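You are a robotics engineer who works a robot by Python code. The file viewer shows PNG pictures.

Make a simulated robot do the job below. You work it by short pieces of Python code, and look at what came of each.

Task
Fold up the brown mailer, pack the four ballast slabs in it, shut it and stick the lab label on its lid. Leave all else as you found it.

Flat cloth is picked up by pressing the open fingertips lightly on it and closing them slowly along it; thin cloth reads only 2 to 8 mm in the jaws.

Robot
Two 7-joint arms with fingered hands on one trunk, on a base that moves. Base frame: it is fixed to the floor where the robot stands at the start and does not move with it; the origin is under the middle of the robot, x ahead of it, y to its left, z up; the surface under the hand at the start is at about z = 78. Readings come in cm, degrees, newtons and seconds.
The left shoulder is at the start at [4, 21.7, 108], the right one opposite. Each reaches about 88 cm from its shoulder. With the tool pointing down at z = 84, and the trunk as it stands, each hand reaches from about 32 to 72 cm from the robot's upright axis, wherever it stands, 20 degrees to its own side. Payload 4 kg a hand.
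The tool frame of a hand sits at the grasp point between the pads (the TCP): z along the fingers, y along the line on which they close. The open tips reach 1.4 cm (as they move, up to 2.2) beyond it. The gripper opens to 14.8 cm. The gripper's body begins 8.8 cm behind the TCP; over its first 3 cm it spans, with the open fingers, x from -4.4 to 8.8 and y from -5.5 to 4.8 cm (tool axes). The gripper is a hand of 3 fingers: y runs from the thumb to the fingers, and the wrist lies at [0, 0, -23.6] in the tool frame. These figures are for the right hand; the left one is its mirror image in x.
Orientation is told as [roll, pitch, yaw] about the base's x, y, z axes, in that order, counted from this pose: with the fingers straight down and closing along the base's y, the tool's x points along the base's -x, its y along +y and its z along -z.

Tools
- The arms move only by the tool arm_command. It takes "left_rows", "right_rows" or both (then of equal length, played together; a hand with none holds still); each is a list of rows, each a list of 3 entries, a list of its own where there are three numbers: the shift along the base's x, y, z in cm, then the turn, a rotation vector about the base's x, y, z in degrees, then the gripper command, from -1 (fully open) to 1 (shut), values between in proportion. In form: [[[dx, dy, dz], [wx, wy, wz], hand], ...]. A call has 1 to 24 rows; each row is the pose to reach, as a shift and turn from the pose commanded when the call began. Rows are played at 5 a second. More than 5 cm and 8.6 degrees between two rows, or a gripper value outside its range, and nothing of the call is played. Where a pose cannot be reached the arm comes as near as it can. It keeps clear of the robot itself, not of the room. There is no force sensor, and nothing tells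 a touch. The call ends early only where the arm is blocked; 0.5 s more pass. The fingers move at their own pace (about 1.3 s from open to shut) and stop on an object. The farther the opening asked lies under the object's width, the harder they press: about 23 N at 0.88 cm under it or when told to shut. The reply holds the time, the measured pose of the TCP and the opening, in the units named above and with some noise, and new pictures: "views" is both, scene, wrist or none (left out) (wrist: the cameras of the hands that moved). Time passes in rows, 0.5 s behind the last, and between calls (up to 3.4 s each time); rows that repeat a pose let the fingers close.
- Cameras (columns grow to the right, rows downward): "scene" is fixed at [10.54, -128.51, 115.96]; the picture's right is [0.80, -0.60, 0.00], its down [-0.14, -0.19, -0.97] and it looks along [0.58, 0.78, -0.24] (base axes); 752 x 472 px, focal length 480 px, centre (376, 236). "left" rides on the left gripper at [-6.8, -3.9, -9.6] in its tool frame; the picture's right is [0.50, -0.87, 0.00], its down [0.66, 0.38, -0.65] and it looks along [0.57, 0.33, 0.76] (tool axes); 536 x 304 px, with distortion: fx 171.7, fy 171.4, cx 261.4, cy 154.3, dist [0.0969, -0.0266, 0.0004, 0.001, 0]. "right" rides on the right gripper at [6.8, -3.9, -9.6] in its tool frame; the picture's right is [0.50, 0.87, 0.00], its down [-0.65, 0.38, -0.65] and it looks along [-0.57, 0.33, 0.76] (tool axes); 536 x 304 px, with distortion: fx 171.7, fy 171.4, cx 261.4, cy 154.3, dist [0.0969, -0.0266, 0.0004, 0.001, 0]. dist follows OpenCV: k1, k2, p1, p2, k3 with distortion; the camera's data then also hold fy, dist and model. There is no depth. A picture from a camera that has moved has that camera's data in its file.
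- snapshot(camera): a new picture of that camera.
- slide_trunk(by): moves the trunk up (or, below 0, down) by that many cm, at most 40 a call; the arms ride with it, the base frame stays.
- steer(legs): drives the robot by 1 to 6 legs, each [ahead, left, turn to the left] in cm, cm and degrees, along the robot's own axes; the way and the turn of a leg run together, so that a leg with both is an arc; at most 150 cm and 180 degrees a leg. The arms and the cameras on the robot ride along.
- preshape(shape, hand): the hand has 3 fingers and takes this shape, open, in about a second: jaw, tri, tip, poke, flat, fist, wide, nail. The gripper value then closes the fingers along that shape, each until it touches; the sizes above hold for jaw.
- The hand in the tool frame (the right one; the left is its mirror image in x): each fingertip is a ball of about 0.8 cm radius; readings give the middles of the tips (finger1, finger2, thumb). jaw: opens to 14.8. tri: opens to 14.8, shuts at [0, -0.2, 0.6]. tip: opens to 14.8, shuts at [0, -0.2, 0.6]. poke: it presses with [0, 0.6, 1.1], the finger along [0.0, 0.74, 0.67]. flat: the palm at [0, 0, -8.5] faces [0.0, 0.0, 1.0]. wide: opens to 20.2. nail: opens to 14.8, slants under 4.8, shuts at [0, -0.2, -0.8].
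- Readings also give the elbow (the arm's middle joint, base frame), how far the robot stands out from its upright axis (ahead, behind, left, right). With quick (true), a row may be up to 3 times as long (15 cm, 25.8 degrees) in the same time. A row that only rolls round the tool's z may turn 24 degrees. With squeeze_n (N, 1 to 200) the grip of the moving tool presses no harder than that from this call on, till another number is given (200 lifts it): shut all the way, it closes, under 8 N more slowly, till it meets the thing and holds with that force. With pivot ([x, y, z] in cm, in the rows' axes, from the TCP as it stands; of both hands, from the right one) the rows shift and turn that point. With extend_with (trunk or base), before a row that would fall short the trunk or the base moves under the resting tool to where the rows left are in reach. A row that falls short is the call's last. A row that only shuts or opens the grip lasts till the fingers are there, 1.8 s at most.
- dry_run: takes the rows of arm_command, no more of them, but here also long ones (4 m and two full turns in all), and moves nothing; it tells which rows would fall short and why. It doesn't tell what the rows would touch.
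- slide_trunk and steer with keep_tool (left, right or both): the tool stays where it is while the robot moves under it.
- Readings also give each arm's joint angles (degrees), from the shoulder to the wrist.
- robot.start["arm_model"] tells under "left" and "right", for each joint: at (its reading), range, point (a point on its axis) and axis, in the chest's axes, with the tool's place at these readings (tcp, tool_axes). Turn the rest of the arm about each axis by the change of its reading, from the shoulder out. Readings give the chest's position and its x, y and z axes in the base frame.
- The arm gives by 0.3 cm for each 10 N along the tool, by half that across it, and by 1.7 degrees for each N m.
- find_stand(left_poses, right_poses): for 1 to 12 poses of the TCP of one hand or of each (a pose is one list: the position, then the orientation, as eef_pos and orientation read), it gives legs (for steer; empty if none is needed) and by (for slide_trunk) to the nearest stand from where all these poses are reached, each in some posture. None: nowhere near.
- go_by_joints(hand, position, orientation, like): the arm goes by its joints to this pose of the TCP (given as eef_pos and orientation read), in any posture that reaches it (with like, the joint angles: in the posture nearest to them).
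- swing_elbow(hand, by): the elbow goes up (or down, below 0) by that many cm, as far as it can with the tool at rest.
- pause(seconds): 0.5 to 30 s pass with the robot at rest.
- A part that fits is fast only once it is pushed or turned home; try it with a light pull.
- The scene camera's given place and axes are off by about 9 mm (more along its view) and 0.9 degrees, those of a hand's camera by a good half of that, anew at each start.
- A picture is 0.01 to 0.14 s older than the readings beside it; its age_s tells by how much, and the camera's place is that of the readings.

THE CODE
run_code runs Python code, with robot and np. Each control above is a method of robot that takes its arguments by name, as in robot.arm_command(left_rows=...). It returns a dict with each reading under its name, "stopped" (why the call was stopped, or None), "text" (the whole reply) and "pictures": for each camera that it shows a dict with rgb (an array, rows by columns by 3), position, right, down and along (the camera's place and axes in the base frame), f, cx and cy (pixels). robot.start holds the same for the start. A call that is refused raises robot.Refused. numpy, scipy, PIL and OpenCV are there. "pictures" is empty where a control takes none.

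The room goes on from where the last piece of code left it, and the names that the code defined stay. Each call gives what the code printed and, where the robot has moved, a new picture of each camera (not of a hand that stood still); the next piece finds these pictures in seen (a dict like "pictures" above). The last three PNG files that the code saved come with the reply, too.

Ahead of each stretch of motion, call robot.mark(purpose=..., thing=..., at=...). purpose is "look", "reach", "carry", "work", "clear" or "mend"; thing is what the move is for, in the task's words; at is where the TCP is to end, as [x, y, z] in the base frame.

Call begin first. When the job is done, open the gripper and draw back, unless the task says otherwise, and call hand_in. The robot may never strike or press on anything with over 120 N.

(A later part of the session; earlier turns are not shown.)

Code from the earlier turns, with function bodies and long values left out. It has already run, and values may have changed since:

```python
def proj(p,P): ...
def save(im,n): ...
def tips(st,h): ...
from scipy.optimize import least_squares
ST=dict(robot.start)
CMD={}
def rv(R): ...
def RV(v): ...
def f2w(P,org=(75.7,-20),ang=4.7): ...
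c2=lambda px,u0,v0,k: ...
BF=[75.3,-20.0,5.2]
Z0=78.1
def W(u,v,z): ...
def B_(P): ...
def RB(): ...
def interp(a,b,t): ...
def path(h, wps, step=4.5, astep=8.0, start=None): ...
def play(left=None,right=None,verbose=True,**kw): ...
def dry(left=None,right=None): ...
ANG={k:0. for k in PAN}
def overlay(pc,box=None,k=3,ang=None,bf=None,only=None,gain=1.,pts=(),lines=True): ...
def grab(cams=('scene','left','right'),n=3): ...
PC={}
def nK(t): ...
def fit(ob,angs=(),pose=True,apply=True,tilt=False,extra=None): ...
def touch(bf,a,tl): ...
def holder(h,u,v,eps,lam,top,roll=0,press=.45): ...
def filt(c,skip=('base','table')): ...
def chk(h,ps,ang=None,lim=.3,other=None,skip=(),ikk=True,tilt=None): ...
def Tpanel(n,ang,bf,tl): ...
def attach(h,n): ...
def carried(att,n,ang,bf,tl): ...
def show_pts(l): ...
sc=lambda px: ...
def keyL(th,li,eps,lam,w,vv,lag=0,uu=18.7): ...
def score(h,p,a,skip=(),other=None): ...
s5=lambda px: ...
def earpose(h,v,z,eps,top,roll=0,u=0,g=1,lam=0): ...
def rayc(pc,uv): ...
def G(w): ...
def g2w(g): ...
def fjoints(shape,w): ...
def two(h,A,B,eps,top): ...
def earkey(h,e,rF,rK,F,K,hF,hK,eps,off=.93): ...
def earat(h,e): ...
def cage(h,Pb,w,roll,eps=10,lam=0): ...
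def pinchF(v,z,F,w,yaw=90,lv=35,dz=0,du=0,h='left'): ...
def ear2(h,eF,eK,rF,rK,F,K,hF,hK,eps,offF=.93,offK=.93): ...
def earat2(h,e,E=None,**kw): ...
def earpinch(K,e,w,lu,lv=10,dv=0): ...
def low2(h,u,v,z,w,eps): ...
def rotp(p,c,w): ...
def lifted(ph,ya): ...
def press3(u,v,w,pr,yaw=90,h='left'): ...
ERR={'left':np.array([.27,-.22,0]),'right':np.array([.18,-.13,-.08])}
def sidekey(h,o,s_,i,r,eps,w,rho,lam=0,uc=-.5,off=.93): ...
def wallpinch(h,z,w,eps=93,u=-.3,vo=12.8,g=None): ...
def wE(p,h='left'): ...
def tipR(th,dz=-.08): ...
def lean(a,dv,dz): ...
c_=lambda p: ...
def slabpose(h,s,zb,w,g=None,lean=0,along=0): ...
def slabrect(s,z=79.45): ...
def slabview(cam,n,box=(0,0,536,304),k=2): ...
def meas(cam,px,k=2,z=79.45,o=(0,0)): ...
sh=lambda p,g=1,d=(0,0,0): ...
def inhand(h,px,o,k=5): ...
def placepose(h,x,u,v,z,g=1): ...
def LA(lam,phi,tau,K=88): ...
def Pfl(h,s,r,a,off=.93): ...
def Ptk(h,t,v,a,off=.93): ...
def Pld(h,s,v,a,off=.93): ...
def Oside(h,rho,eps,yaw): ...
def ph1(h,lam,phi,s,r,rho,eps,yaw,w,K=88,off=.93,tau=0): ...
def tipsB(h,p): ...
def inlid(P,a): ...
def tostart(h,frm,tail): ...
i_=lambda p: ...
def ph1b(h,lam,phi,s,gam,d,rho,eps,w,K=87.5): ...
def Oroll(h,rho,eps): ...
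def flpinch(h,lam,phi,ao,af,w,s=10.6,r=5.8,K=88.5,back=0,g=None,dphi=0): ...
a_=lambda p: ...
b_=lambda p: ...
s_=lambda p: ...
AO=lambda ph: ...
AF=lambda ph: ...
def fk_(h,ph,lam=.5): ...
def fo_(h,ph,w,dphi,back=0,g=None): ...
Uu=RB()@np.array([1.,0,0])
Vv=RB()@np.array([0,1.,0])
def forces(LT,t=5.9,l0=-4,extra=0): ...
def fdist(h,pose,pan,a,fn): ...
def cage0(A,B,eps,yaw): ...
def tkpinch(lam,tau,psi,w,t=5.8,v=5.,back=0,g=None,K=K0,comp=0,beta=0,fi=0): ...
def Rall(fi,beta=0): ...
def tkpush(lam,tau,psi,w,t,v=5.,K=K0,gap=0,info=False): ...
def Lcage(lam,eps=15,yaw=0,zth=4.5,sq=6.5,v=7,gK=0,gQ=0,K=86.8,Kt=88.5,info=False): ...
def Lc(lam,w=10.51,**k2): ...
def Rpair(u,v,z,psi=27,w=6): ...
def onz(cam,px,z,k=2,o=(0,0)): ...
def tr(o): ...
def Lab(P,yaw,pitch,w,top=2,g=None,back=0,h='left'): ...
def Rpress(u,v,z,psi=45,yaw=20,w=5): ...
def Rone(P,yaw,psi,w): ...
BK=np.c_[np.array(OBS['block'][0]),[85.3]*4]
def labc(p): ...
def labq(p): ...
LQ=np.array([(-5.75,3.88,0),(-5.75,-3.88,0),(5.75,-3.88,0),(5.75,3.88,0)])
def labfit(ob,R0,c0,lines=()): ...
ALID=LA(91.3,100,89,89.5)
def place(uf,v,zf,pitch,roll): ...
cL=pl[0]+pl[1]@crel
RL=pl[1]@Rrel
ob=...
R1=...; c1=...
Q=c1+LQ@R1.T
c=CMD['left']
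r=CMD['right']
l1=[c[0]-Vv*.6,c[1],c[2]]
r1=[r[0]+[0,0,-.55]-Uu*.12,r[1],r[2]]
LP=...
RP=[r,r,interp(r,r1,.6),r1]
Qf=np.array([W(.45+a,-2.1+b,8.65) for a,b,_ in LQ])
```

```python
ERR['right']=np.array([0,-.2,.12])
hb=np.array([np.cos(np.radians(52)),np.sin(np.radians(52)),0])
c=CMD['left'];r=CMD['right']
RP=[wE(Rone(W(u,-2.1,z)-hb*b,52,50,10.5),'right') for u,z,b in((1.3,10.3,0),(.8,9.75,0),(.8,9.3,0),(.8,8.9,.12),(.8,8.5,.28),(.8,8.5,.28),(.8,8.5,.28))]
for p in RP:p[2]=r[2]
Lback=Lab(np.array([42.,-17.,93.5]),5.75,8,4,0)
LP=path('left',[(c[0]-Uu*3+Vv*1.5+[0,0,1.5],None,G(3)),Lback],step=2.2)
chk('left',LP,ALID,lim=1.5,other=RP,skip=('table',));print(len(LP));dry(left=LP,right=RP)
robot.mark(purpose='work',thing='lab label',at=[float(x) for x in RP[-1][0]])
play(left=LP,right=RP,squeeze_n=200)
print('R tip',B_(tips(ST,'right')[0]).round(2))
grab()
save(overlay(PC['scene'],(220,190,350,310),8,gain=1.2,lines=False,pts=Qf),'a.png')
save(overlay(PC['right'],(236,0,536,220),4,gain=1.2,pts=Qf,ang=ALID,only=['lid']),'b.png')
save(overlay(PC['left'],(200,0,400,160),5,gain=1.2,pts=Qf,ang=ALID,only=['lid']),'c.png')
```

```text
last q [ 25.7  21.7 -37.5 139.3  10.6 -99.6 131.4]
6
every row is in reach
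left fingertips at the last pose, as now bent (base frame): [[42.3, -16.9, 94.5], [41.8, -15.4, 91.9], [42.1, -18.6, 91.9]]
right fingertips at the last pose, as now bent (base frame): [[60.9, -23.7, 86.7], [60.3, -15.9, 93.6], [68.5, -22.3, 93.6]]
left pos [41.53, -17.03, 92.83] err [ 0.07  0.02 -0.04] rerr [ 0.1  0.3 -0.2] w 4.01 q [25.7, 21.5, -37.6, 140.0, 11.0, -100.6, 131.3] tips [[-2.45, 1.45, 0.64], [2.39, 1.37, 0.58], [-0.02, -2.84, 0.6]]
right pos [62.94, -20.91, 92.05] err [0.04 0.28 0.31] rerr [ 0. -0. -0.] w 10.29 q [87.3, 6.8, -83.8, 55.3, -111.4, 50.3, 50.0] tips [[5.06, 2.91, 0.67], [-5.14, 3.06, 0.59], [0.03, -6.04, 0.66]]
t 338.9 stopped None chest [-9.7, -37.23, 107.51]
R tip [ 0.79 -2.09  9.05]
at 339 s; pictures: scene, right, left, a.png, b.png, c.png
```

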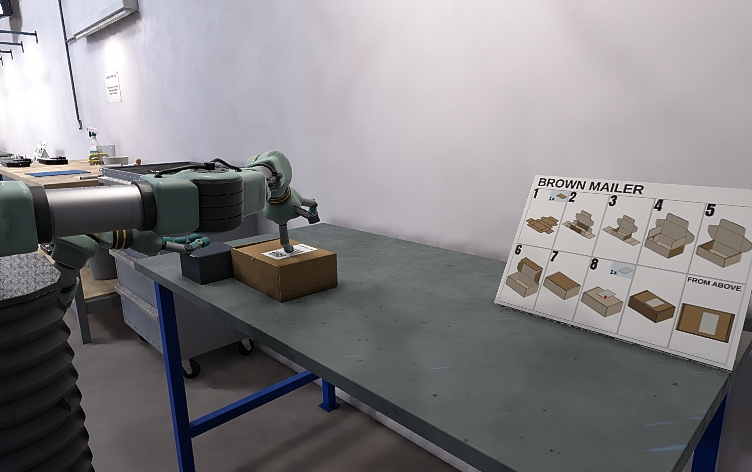

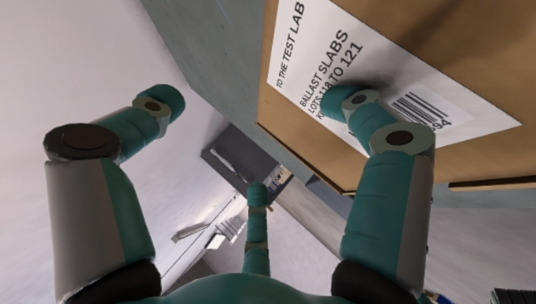

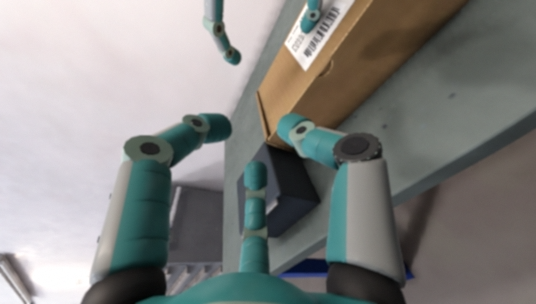

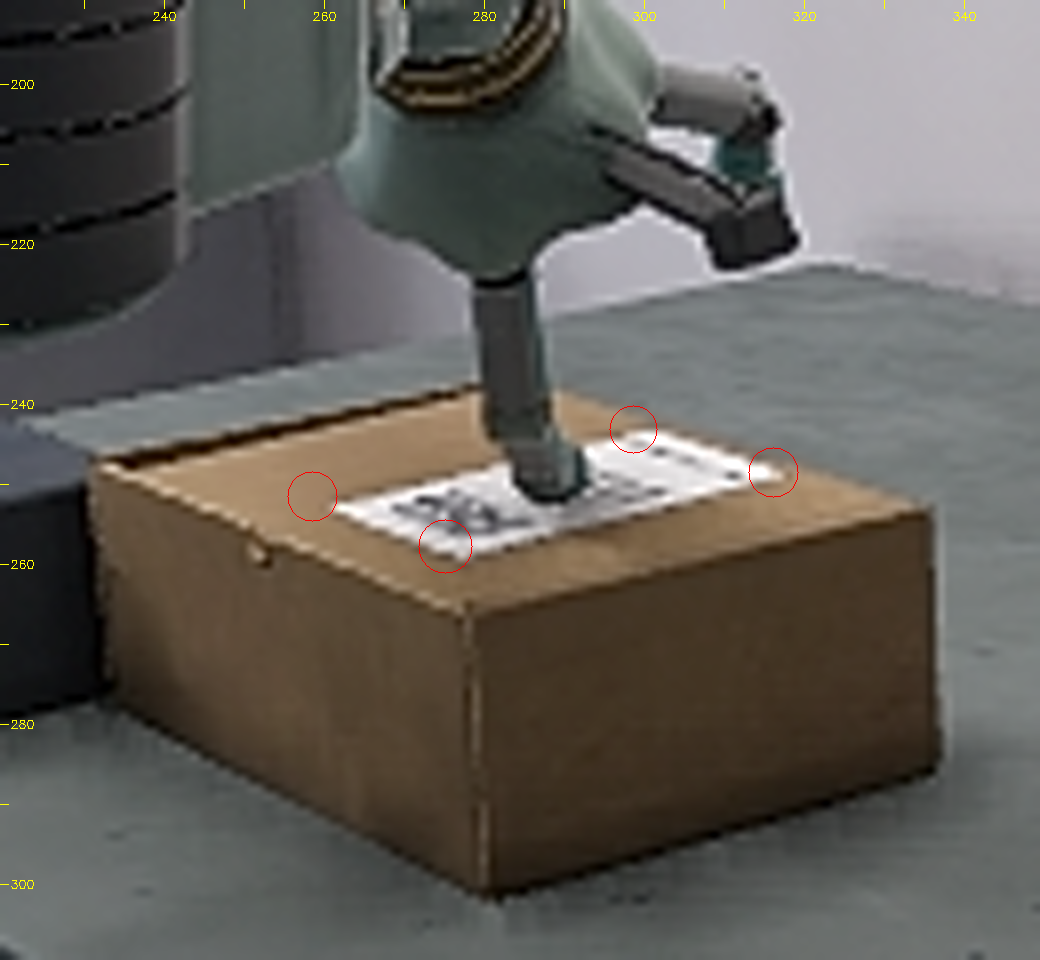

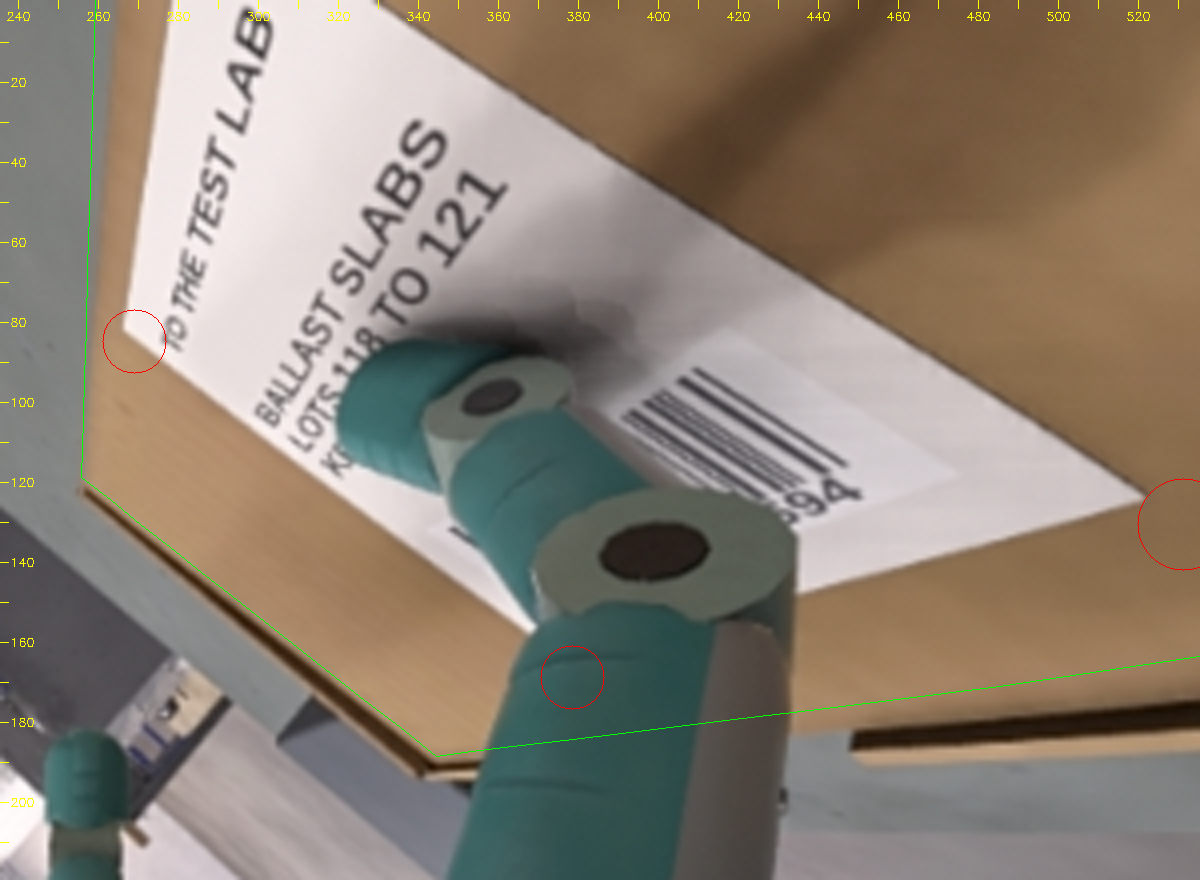

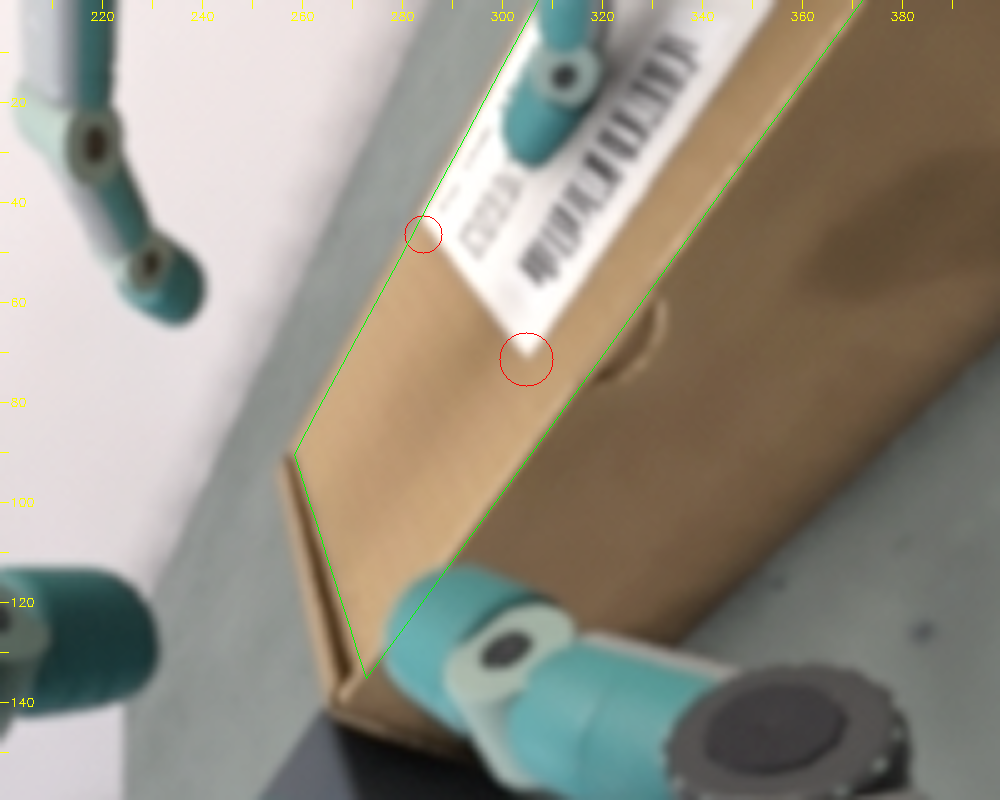

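```python
def Rp2(u,z,b=0,psi=40,yaw=22,w=4.4):
    p=Rpress(u,-2.1,z,psi,yaw,w);y=np.radians(yaw+BF[2]);p[0]=p[0]-b*np.array([np.cos(y),np.sin(y),0]);return wE(p,'right')
r=CMD['right'];A0=LA(90.5,100,89,89.5)
up=[r[0]+[0,0,1.9],r[1],r[2]]
RP=[interp(r,up,.6),up]+path('right',[Rp2(4.1,10.8)],start=up,astep=8.3)
n1=len(RP)
RP+=[Rp2(4.1,9.7),Rp2(4.1,9.1,.05),Rp2(4.1,8.5,.2),Rp2(4.1,8.5,.2),Rp2(4.1,8.5,.2),Rp2(4.1,8.5,.2)]
RP2=[Rp2(4.1,9.5),Rp2(3,10.7),Rp2(.6,11),Rp2(-1.8,10.6),Rp2(-2.5,9.6),Rp2(-2.5,8.9,.05),Rp2(-2.5,8.25,.2),Rp2(-2.5,8.25,.2),Rp2(-2.5,8.25,.2),Rp2(-2.5,8.25,.2)]
print(n1,[round(float(tipsB('right',p)[:,2].min()),1) for p in RP]);print(tipsB('right',RP[-1]).round(1),tipsB('right',RP2[-1]).round(1))
chk('right',RP+RP2,A0,lim=.5,other=[CMD['left']],skip=('f1tip','thtip'));dry(right=RP+RP2)
```

```text
12 [9.8, 10.5, 10.5, 10.5, 10.5, 10.6, 10.6, 10.7, 10.8, 10.9, 10.9, 10.9, 9.8, 9.2, 8.6, 8.6, 8.6, 8.6]
[[ 2.9  0.   8.6]
 [ 7.1 -1.1 11.5]
 [ 4.9 -4.8  8.6]] [[-3.7  0.   8.4]
 [ 0.5 -1.1 11.3]
 [-1.7 -4.8  8.4]]
13 {'f1dist/lid': 0.2, 'thdist/lid': 0.2} 
14 {'f1mid/lid': -0.1, 'f1dist/lid': -0.4, 'thmid/lid': -0.1, 'thdist/lid': -0.4} 
15 {'f1mid/lid': -0.1, 'f1dist/lid': -0.4, 'thmid/lid': -0.1, 'thdist/lid': -0.4} 
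16 {'f1mid/lid': -0.1, 'f1dist/lid': -0.4, 'thmid/lid': -0.1, 'thdist/lid': -0.4} 
17 {'f1mid/lid': -0.1, 'f1dist/lid': -0.4, 'thmid/lid': -0.1, 'thdist/lid': -0.4} 
23 {'f1mid/lid': 0.4, 'f1dist/lid': 0.1, 'thmid/lid': 0.4, 'thdist/lid': 0.1} 
24 {'f1mid/lid': -0.2, 'f1dist/lid': -0.6, 'thmid/lid': -0.3, 'thdist/lid': -0.6} 
25 {'f1mid/lid': -0.2, 'f1dist/lid': -0.6, 'thmid/lid': -0.3, 'thdist/lid': -0.6} 
26 {'f1mid/lid': -0.2, 'f1dist/lid': -0.6, 'thmid/lid': -0.3, 'thdist/lid': -0.6} 
27 {'f1mid/lid': -0.2, 'f1dist/lid': -0.6, 'thmid/lid': -0.3, 'thdist/lid': -0.6} 
last q [  86.     6.9  -86.1   71.4 -144.7   74.6  148.2]
every row is in reach
right fingertips at the last pose, as now bent (base frame): [[54.3, -20.0, 85.5], [62.6, -21.2, 91.2], [59.0, -29.0, 85.4]]
at 339 s; pictures: scene
```

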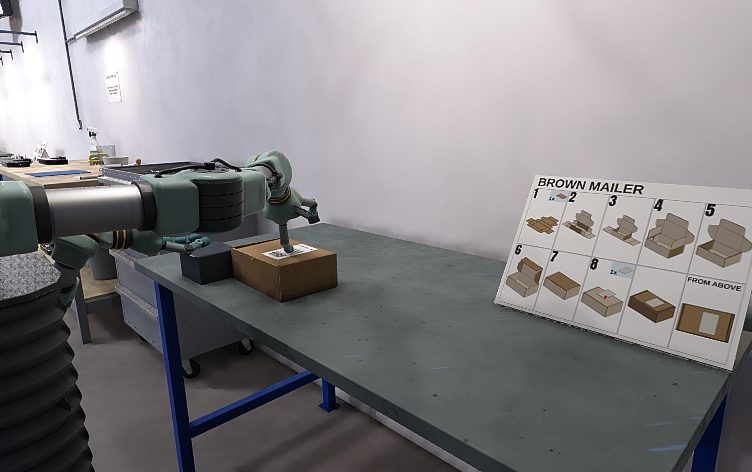

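```python
robot.mark(purpose='work',thing='lab label',at=[float(x) for x in RP[-1][0]])
play(right=RP)
print('R tips',B_(tips(ST,'right')).round(2))
grab()
save(overlay(PC['scene'],(220,190,350,310),8,gain=1.2,lines=False,pts=Qf),'a.png')
save(overlay(PC['right'],None,2,gain=1.2,pts=Qf,ang=ALID,only=['lid']),'b.png')
save(overlay(PC['left'],(200,0,400,160),5,gain=1.2,pts=Qf,ang=ALID,only=['lid']),'c.png')
```

```text
right pos [64.71, -22.57, 89.09] err [-0.03  0.51  0.95] rerr [-0.5 -0.8  0.1] w 4.25 q [86.9, -2.4, -82.5, 45.4, -136.1, 67.3, 132.3] tips [[1.71, 0.95, 0.25], [-1.71, 1.06, 0.27], [0.02, -3.41, 0.57]]
t 343.1 stopped None chest [-9.77, -37.14, 107.54]
R tips [[ 3.44 -0.26 10.12]
 [ 6.17 -0.87 12.09]
 [ 4.87 -4.68  9.48]]
at 343 s; pictures: scene, right, a.png, b.png, c.png
```

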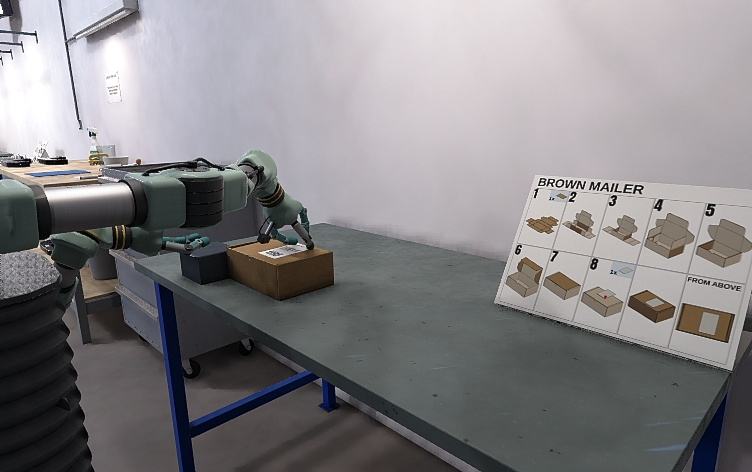

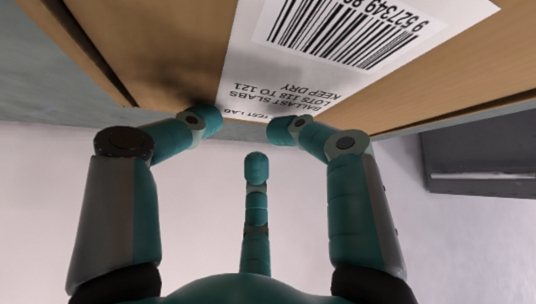

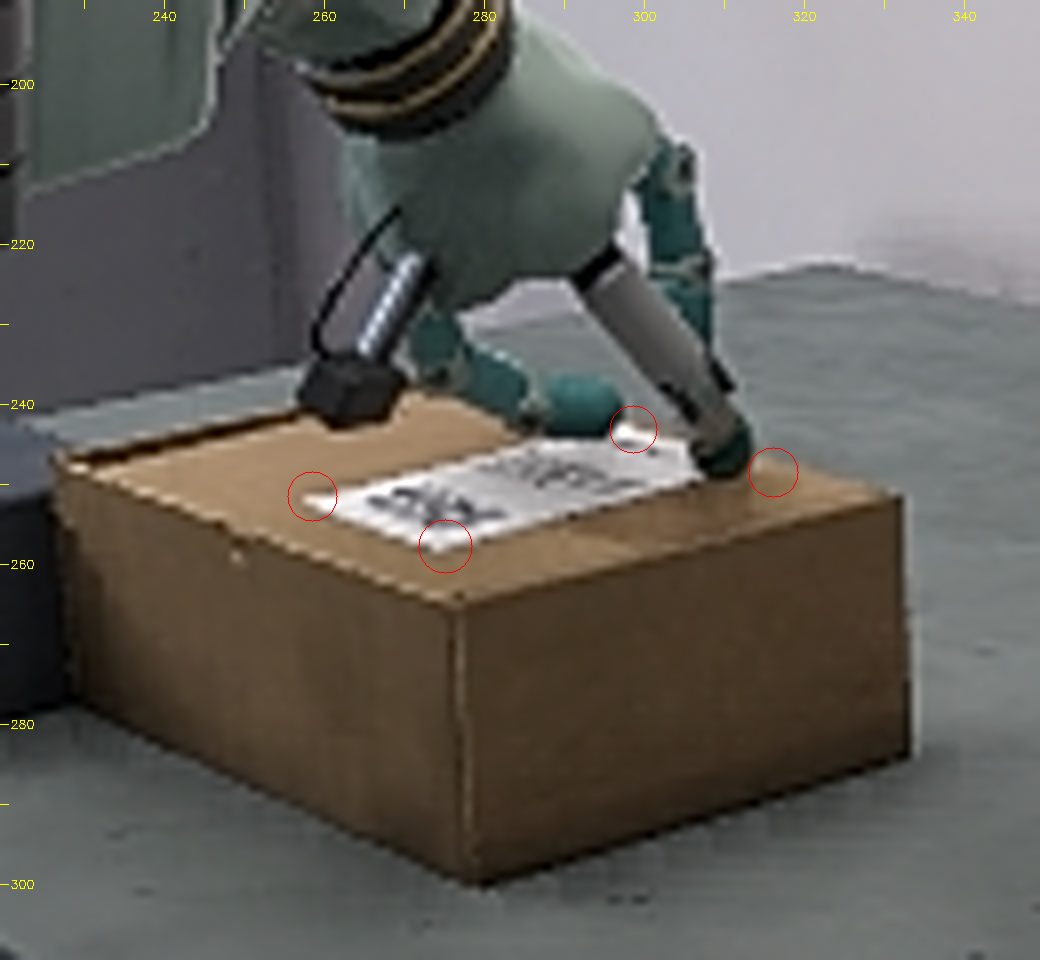

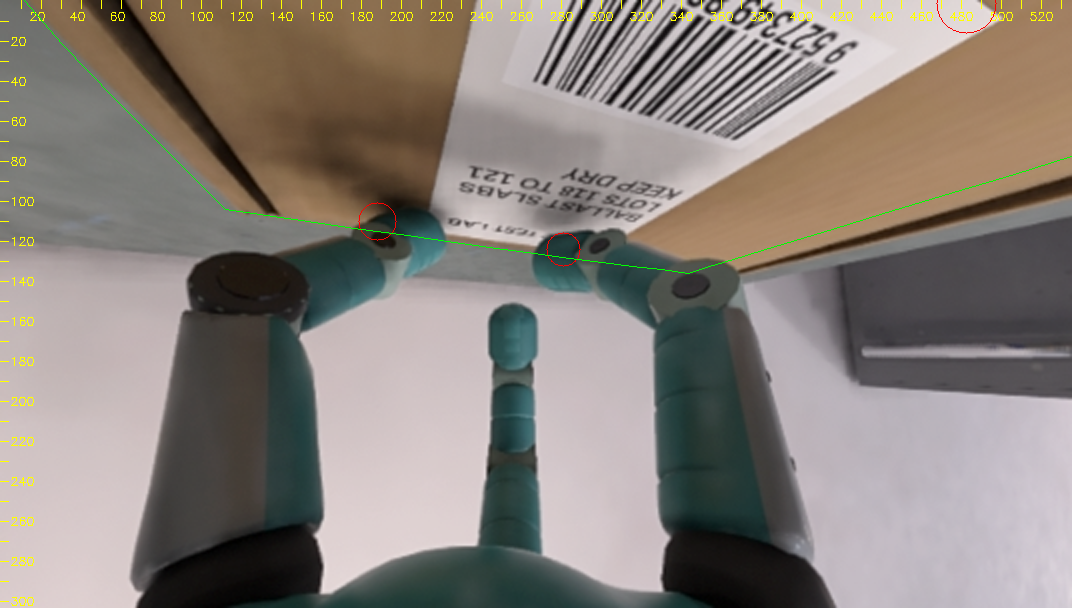

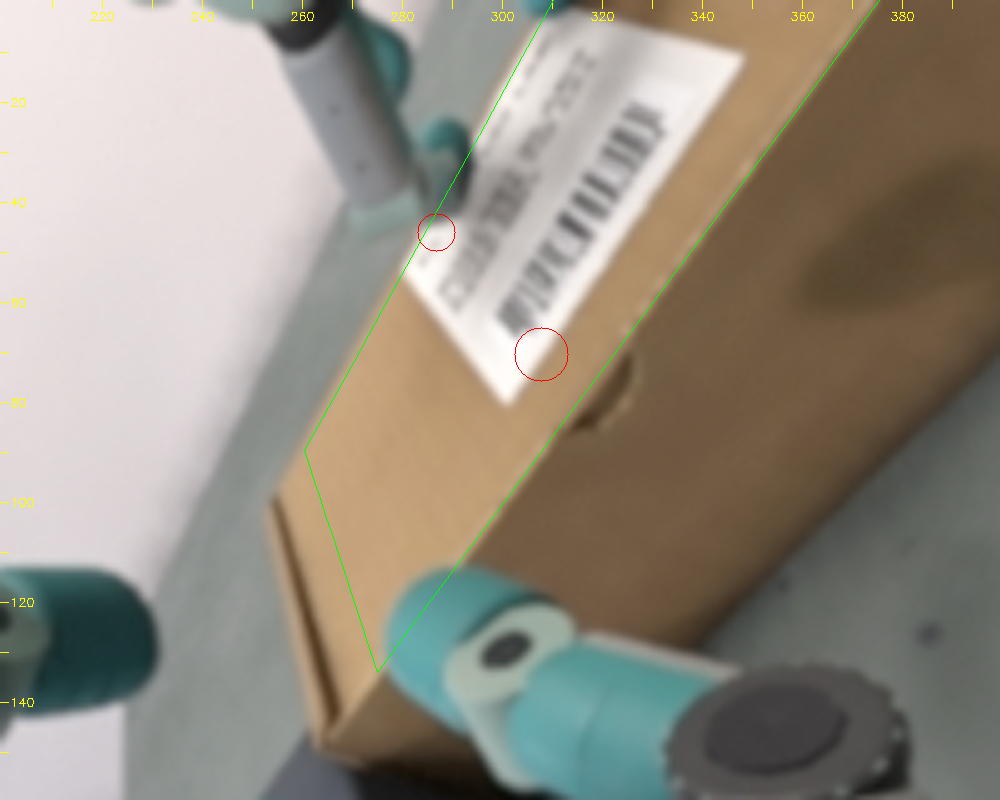

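```python
r=CMD['right']
RP=[[r[0]+[0,0,z],r[1],r[2]] for z in(.9,2,3.2)]
robot.mark(purpose='clear',thing='lab label',at=[float(x) for x in RP[-1][0]])
play(right=RP)
print('R tips',B_(tips(ST,'right')).round(2))
grab(n=4)
save(overlay(PC['scene'],(170,200,350,310),6,gain=1.3,lines=False,pts=list(BK)),'a.png')
save(overlay(PC['right'],None,2,gain=1.2,lines=False),'b.png')
save(overlay(PC['left'],(200,0,440,260),4,gain=1.3,pts=list(BK),lines=False),'c.png')
```

```text
right pos [64.86, -23.05, 91.23] err [ 0.12  0.03 -0.11] rerr [-0.1  0.  -0.1] w 4.38 q [89.2, -2.1, -81.9, 45.3, -134.5, 69.6, 130.6] tips [[2.6, 1.49, 0.63], [-2.57, 1.58, 0.53], [-0.02, -3.02, 0.58]]
t 345.2 stopped None chest [-9.41, -37.19, 107.46]
R tips [[ 3.06  0.05 11.68]
 [ 7.15 -1.01 14.66]
 [ 4.99 -4.8  11.73]]
at 345 s; pictures: scene, right, a.png, b.png, c.png
```

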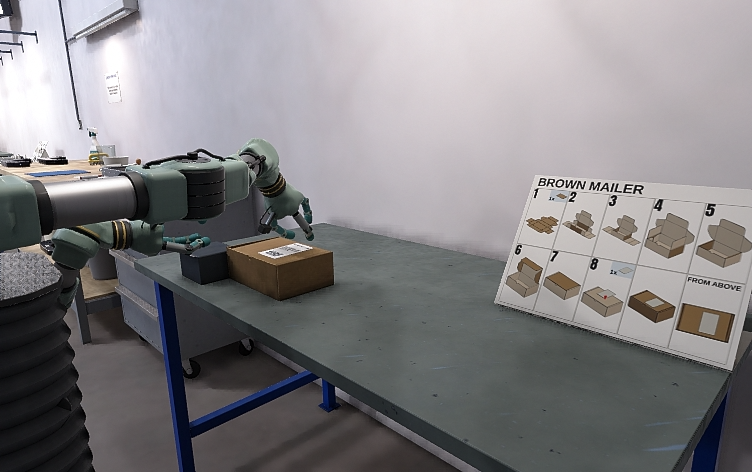

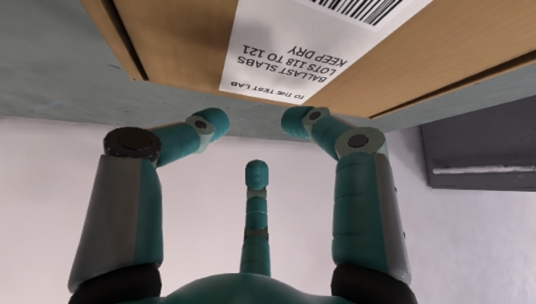

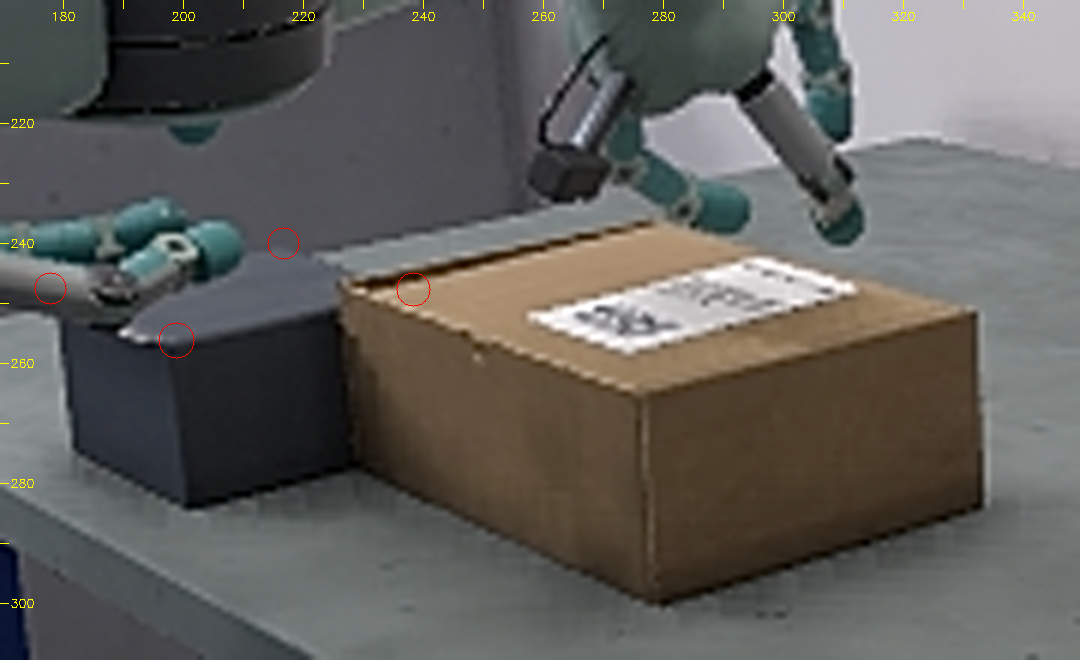

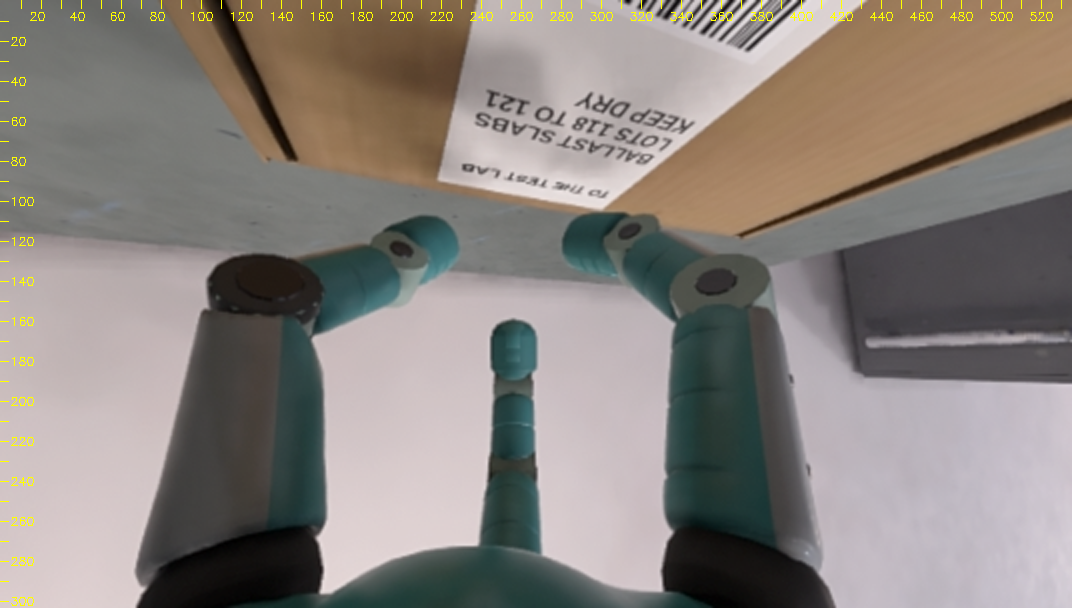

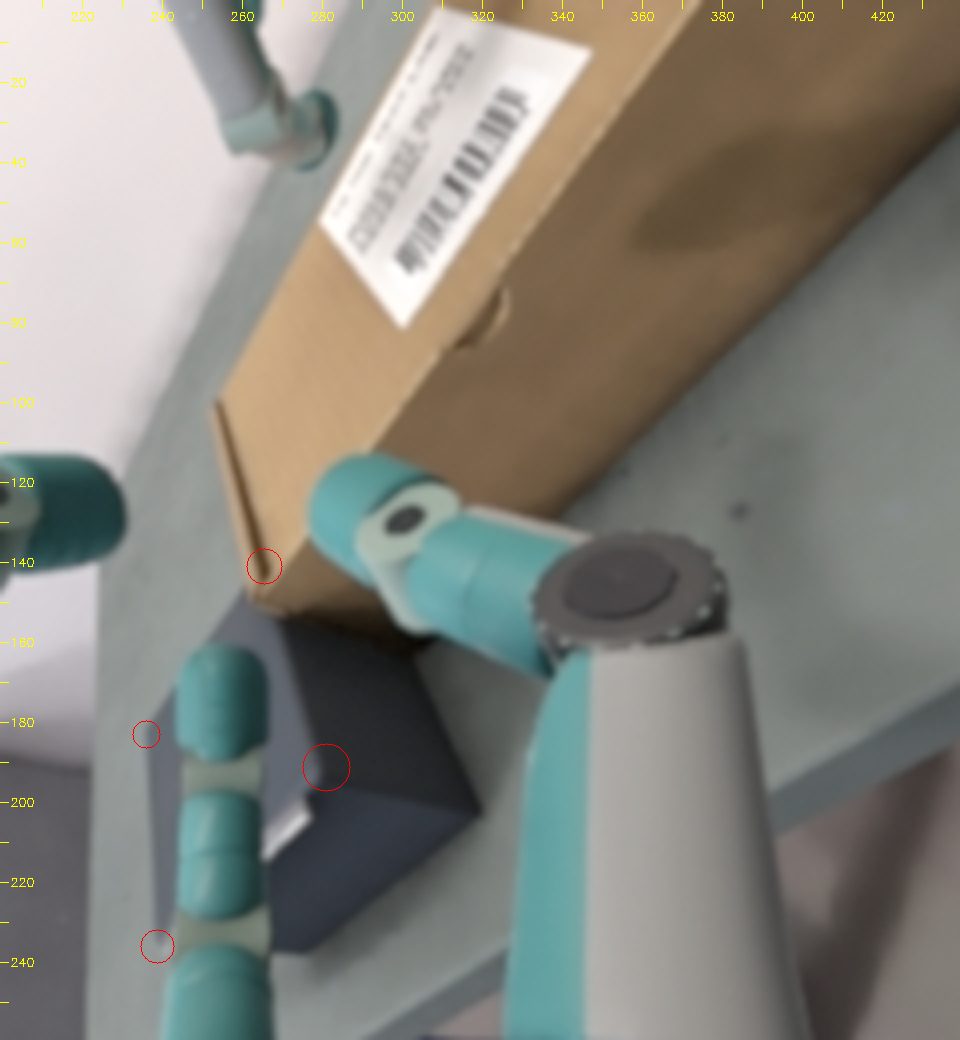

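```python
BF_old=list(BF);ANG.update(LA(91.3,100,89,89.5));ANG['F']=89.5
S=lambda p:c2(p,170,200,6)
ob=[('base',(-7.87,-11.97),'scene',S((660,604))),('base',(7.87,-11.97),'scene',S((985,507))),('oR',(7.85,-20.25),'scene',S((976,311))),('oR',(-7.85,-20.25),'scene',S((645,396))),('oL',(-7.85,20.25),'scene',S((339,280))),
    ('lid',(16.1,-10.8),'right',c2((288,160),0,0,2)),('lid',(16.1,10.8),'right',c2((740,237),0,0,2)),('lid',(16.1,10.8),'left',c2((220,402),200,0,4)),('oL',(-7.85,20.25),'left',c2((252,603),200,0,4))]
fit(ob,[])
print('shift in box frame',(RB().T@np.r_[np.array(BF[:2])-BF_old[:2],0]).round(2),round(BF[2]-BF_old[2],2))
ob=[(2,'right',c2((438,181),0,0,2),1),(3,'right',c2((605,210),0,0,2),1),(0,'left',c2((403,328),200,0,4),1),(1,'left',c2((592,50),200,0,4),1),(3,'left',c2((319,225),200,0,4),1),(0,'scene',S((526,316)),.7),(1,'scene',S((626,353)),.7),(2,'scene',S((862,288)),.7),(3,'scene',S((762,256)),.7)]
c1,R1=labfit(ob,RB(),W(.8,-2.1,8.6));Q=c1+LQ@R1.T;print(B_(Q).round(2),B_(c1).round(2),rv(RB().T@R1).round(1))
print('stand corner in box frame',B_(np.array([54,-8,85.3])).round(1))
save(overlay(PC['scene'],(170,200,350,310),6,gain=1.3,pts=list(Q)),'a.png')
```

```text
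[ 59.02 -20.7    8.07] [0. 0. 0.] {} [1.9 0.8 0.4 0.9 2.3 2.  4.  3.4 5.9]
shift in box frame [-0.82  0.88  0.  ] 2.32
[ 1.   0.2 -0.9  0.5 -0.1  0.4  0.8 -0.1  1.4  0.2 -0.4 -0.9 -0.3 -0.9
  0.4 -0.  -0.2 -0.   0.3  0.3 -0.   0.  -0.  -0. ]
[[-4.13  2.44  8.5 ]
 [-4.34 -5.31  8.47]
 [ 7.15 -5.63  8.57]
 [ 7.37  2.13  8.6 ]] [ 1.51 -1.59  8.53] [ 0.2 -0.5 -1.6]
stand corner in box frame [-3.2 13.3  7.2]
at 345 s; pictures: a.png
```

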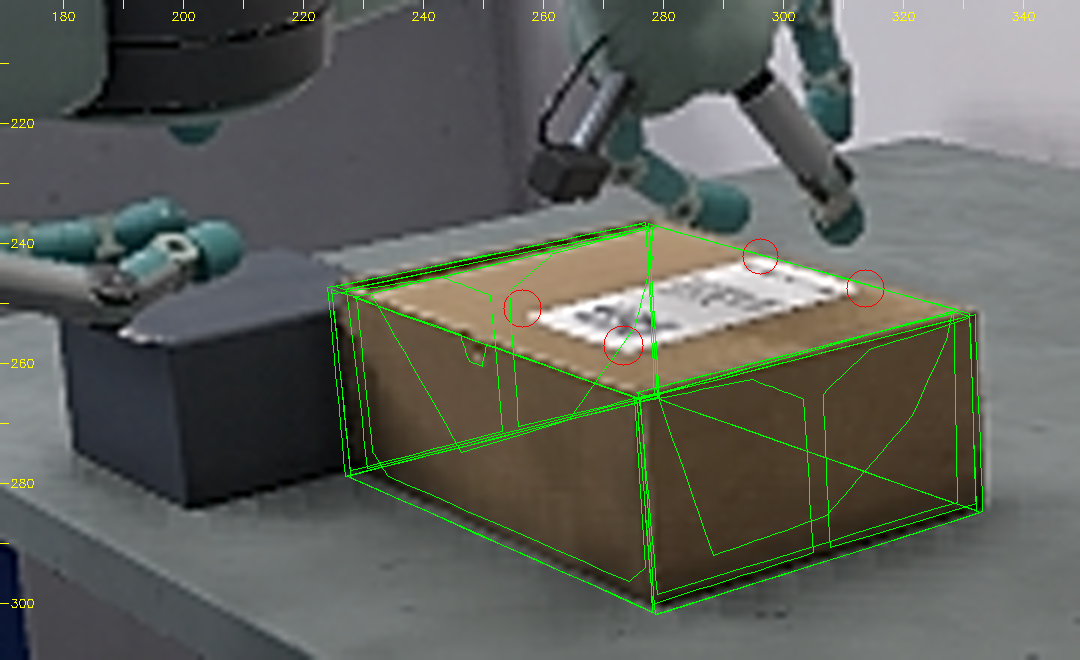

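```python
pts=[('scene',(-7.87,-11.97,0),S((660,604))),('scene',(7.87,-11.97,0),S((985,507))),('scene',(7.87,-11.97,8.55),S((976,311))),('scene',(-7.87,-11.97,8.55),S((645,396))),('scene',(-7.87,11.97,8.55),S((339,280))),
     ('right',(7.87,-10.85,8.55),c2((288,160),0,0,2)),('right',(7.87,10.85,8.55),c2((740,237),0,0,2)),('left',(7.87,10.85,8.55),c2((220,402),200,0,4)),('left',(-7.87,11.97,8.55),c2((250,600),200,0,4))]
def f(x):
    off={'scene':x[3:5],'left':x[5:7],'right':x[7:9]}
    return np.concatenate([proj(PC[c],f2w([p[0],p[1],p[2]+Z0],x[:2],x[2])[None])[0]+off[c]-uv for c,p,uv in pts]+[x[3:]*.5])
so=least_squares(f,np.r_[BF,np.zeros(6)]);print(so.x.round(2),so.fun.round(1))
BF[:]=[float(v) for v in so.x[:3]];Uu=RB()@np.array([1.,0,0]);Vv=RB()@np.array([0,1.,0])
print('label',B_(Q).round(2),B_(c1).round(2),rv(RB().T@R1).round(1),'stand corner',B_(np.array([54,-8,85.3])).round(1))
save(overlay(PC['scene'],(170,200,350,310),6,gain=1.3,pts=list(Q)),'a.png')
save(overlay(PC['right'],(80,0,430,150),3,gain=1.2,pts=list(Q),only=['lid','oR','oL','sR','sL']),'b.png')
```

```text
[ 58.8  -20.67   7.34   1.95  -1.09  -3.54  -0.26   1.5    1.57] [-0.6  1.5  0.7  0.5  0.9 -0.6 -0.6 -0.8 -0.9 -0.4  0.5  0.3 -0.9 -0.7
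 -0.9 -2.   1.8  2.1  1.  -0.5 -1.8 -0.1  0.7  0.8]
label [[-3.94  2.33  8.5 ]
 [-4.06 -5.43  8.47]
 [ 7.44 -5.6   8.57]
 [ 7.56  2.16  8.6 ]] [ 1.75 -1.63  8.53] [ 0.2 -0.5 -0.8] stand corner [-3.1 13.2  7.2]
at 345 s; pictures: a.png, b.png
```

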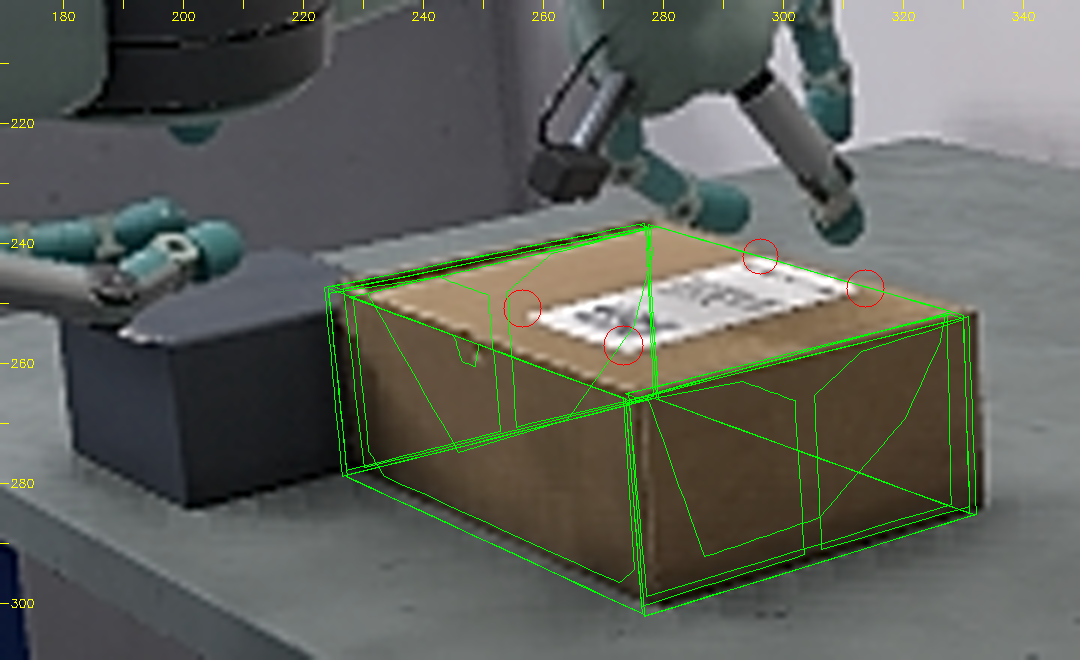

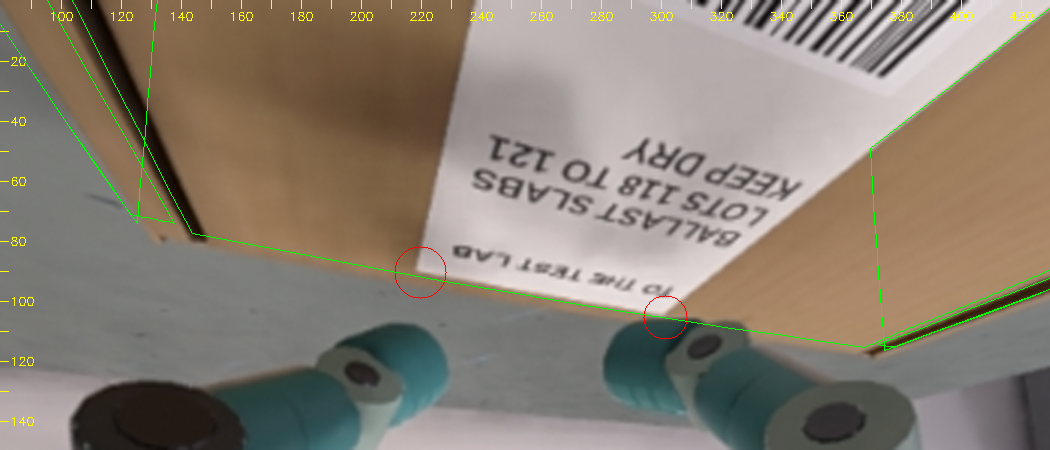

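```python
for nm,p in(('lab',(438,181)),('lab',(605,210)),('edge',(438,188)),('edge',(560,207))): print(nm,B_(onz('right',p,Z0+8.57)).round(2))
ERR['right']=np.array([-.1,-.05,.1])
pc_=B_(c1+R1@np.array([-3.2,0,0]));print(pc_)
def Rp3(du,z,b=0,psi=35,yaw=18,w=4.4):
    p=Rpress(pc_[0]+du,pc_[1],z,psi,yaw,w);y=np.radians(yaw+BF[2]);p[0]=p[0]-b*np.array([np.cos(y),np.sin(y),0]);p[2]=CMD['right'][2];return wE(p,'right')
r=CMD['right']
RP=path('right',[Rp3(1.2,11.7)],step=1.8)+[Rp3(.2,11.1),Rp3(0,10.3),Rp3(0,9.6),Rp3(0,9.0),Rp3(0,8.5,.1),Rp3(0,8.5,.1),Rp3(0,8.5,.1),Rp3(0,8.5,.1)]
chk('right',RP,A0,lim=.8,other=[CMD['left']],skip=('f1tip','thtip','dist','mid'));dry(right=RP)
robot.mark(purpose='work',thing='lab label',at=[float(x) for x in RP[-1][0]])
play(right=RP)
print('R tips',B_(tips(ST,'right')).round(2))
grab()
save(overlay(PC['scene'],(170,200,350,310),6,gain=1.3,pts=list(Q),lines=False),'a.png')
save(overlay(PC['right'],None,2,gain=1.2,lines=False),'b.png')
```

```text
lab [ 7.44 -5.67  8.57]
lab [7.49 2.22 8.57]
edge [ 8.02 -5.62  8.57]
edge [7.88 0.01 8.57]
[-1.44893732 -1.58353069  8.50666325]
last q [  88.2    1.5  -86.7   63.  -140.1   78.6  144.6]
every row is in reach
right fingertips at the last pose, as now bent (base frame): [[56.3, -20.0, 86.6], [60.8, -20.8, 89.2], [58.5, -24.7, 86.6]]
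right pos [58.12, -22.3, 88.56] err [-0.05 -0.16  0.51] rerr [-0.2 -0.6  0.2] w 4.36 q [89.4, 1.7, -87.7, 64.1, -139.7, 78.7, 145.4] tips [[2.49, 1.47, 0.66], [-2.57, 1.58, 0.53], [0.01, -2.79, 0.52]]
t 348.1 stopped None chest [-9.71, -37.25, 107.46]
R tips [[-2.4   0.61  9.08]
 [ 1.72 -0.58 11.78]
 [-0.92 -4.09  9.24]]
at 348 s; pictures: scene, right, a.png, b.png
```

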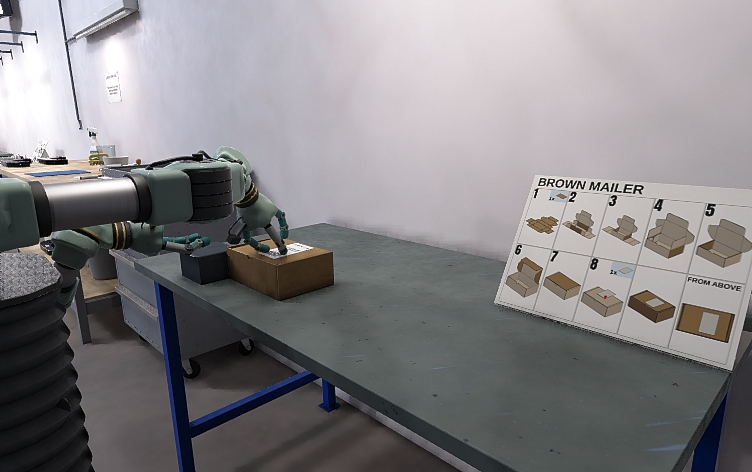

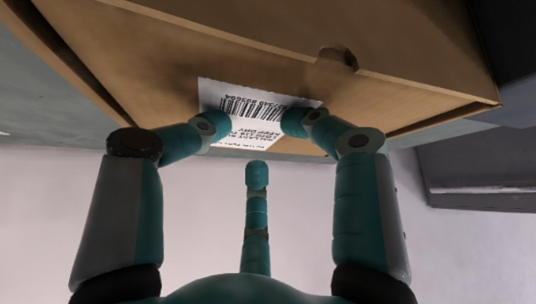

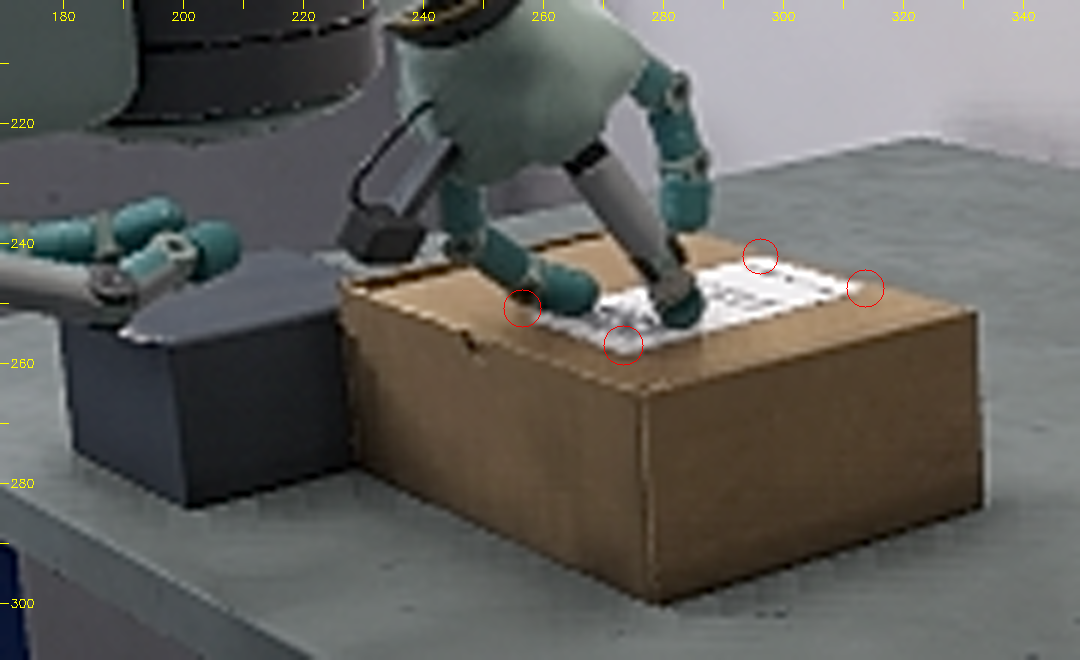

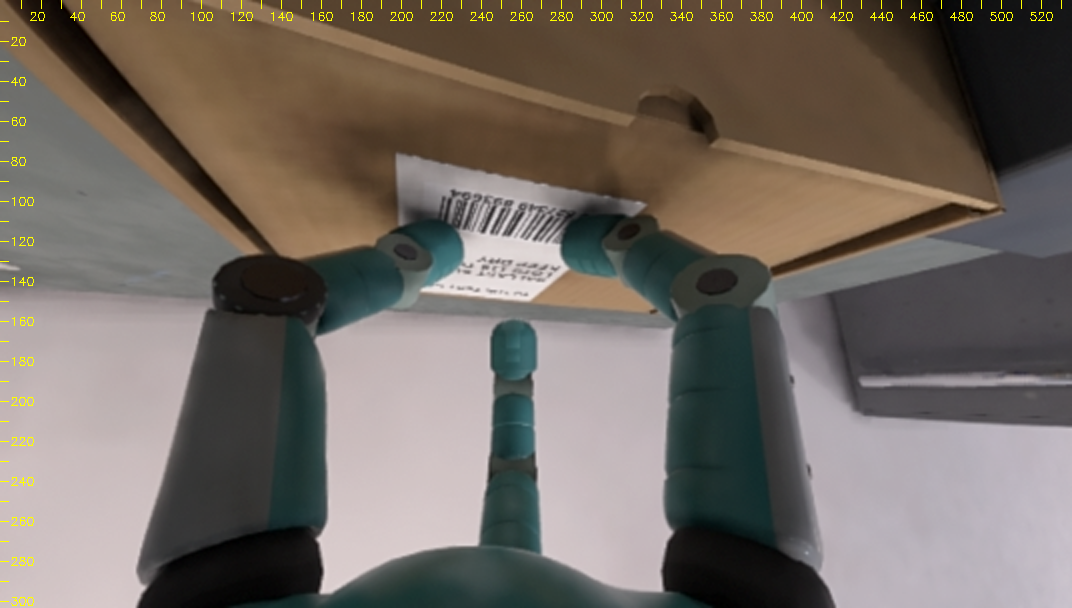

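```python
r=CMD['right'];c=CMD['left']
RP=path('right',[(r[0]+[0,0,3.2],None,None,1.1),(r[0]+[-4,-5,9],None,G(9)),(r[0]+[-16,-17,14],None,G(14))],step=3.5)
LP=[c]*2+path('left',[(c[0]+[-1,7,3.5],None,G(8)),(c[0]+[-5,20,7],RV([0,0,8])@c[1],G(14))],step=3)
chk('left',LP,ALID,lim=2,other=RP,skip=('table',));chk('right',RP[3:],ALID,lim=2);dry(left=LP,right=RP)
```

```text
4 {} ('IK', array([ 26.2,  31.8, -26.4, 142. ,  23. , -96.1, 130. ]), 0.82)
5 {} ('IK', array([ 23.8,  33.2, -20.3, 142. ,  25.1, -93.2, 126.8]), 1.41)
6 {} ('IK', array([ 21.2,  33.7, -12.8, 142. ,  28.9, -90.8, 122.3]), 1.8)
7 {} ('IK', array([ 19.1,  34.1,  -5.3, 142. ,  33.9, -89.7, 118.1]), 1.99)
8 {} ('IK', array([ 17.7,  35. ,   1.3, 142. ,  39.1, -89.9, 115.5]), 1.97)
9 {} ('IK', array([ 16.6,  36.6,   6.8, 142. ,  43.5, -90.8, 114.5]), 1.75)
last q [ 16.6  36.6   6.8 142.   43.5 -90.8 114.5]
last q [ 106.2   33.2  -83.2  118.  -133.7  100.3  156.6]
left hand would fall short: row 6, 7, 8, 9, 10, 11, 12 (row 6: joint 4 at its end (1 is at the shoulder); short by 2.9 cm and 2.0 degrees; the last pose is in reach with the trunk moved by 5.0 cm; with extend_with the robot looks for a place from which the rows are in reach)
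left fingertips at the last pose, as now bent (base frame): [[37.4, 3.2, 102.5], [36.3, 5.4, 98.4], [37.4, 0.7, 98.4]]
right fingertips at the last pose, as now bent (base frame): [[40.4, -37.0, 100.7], [44.8, -37.8, 103.2], [42.5, -41.5, 100.7]]
at 348 s; pictures: scene
```

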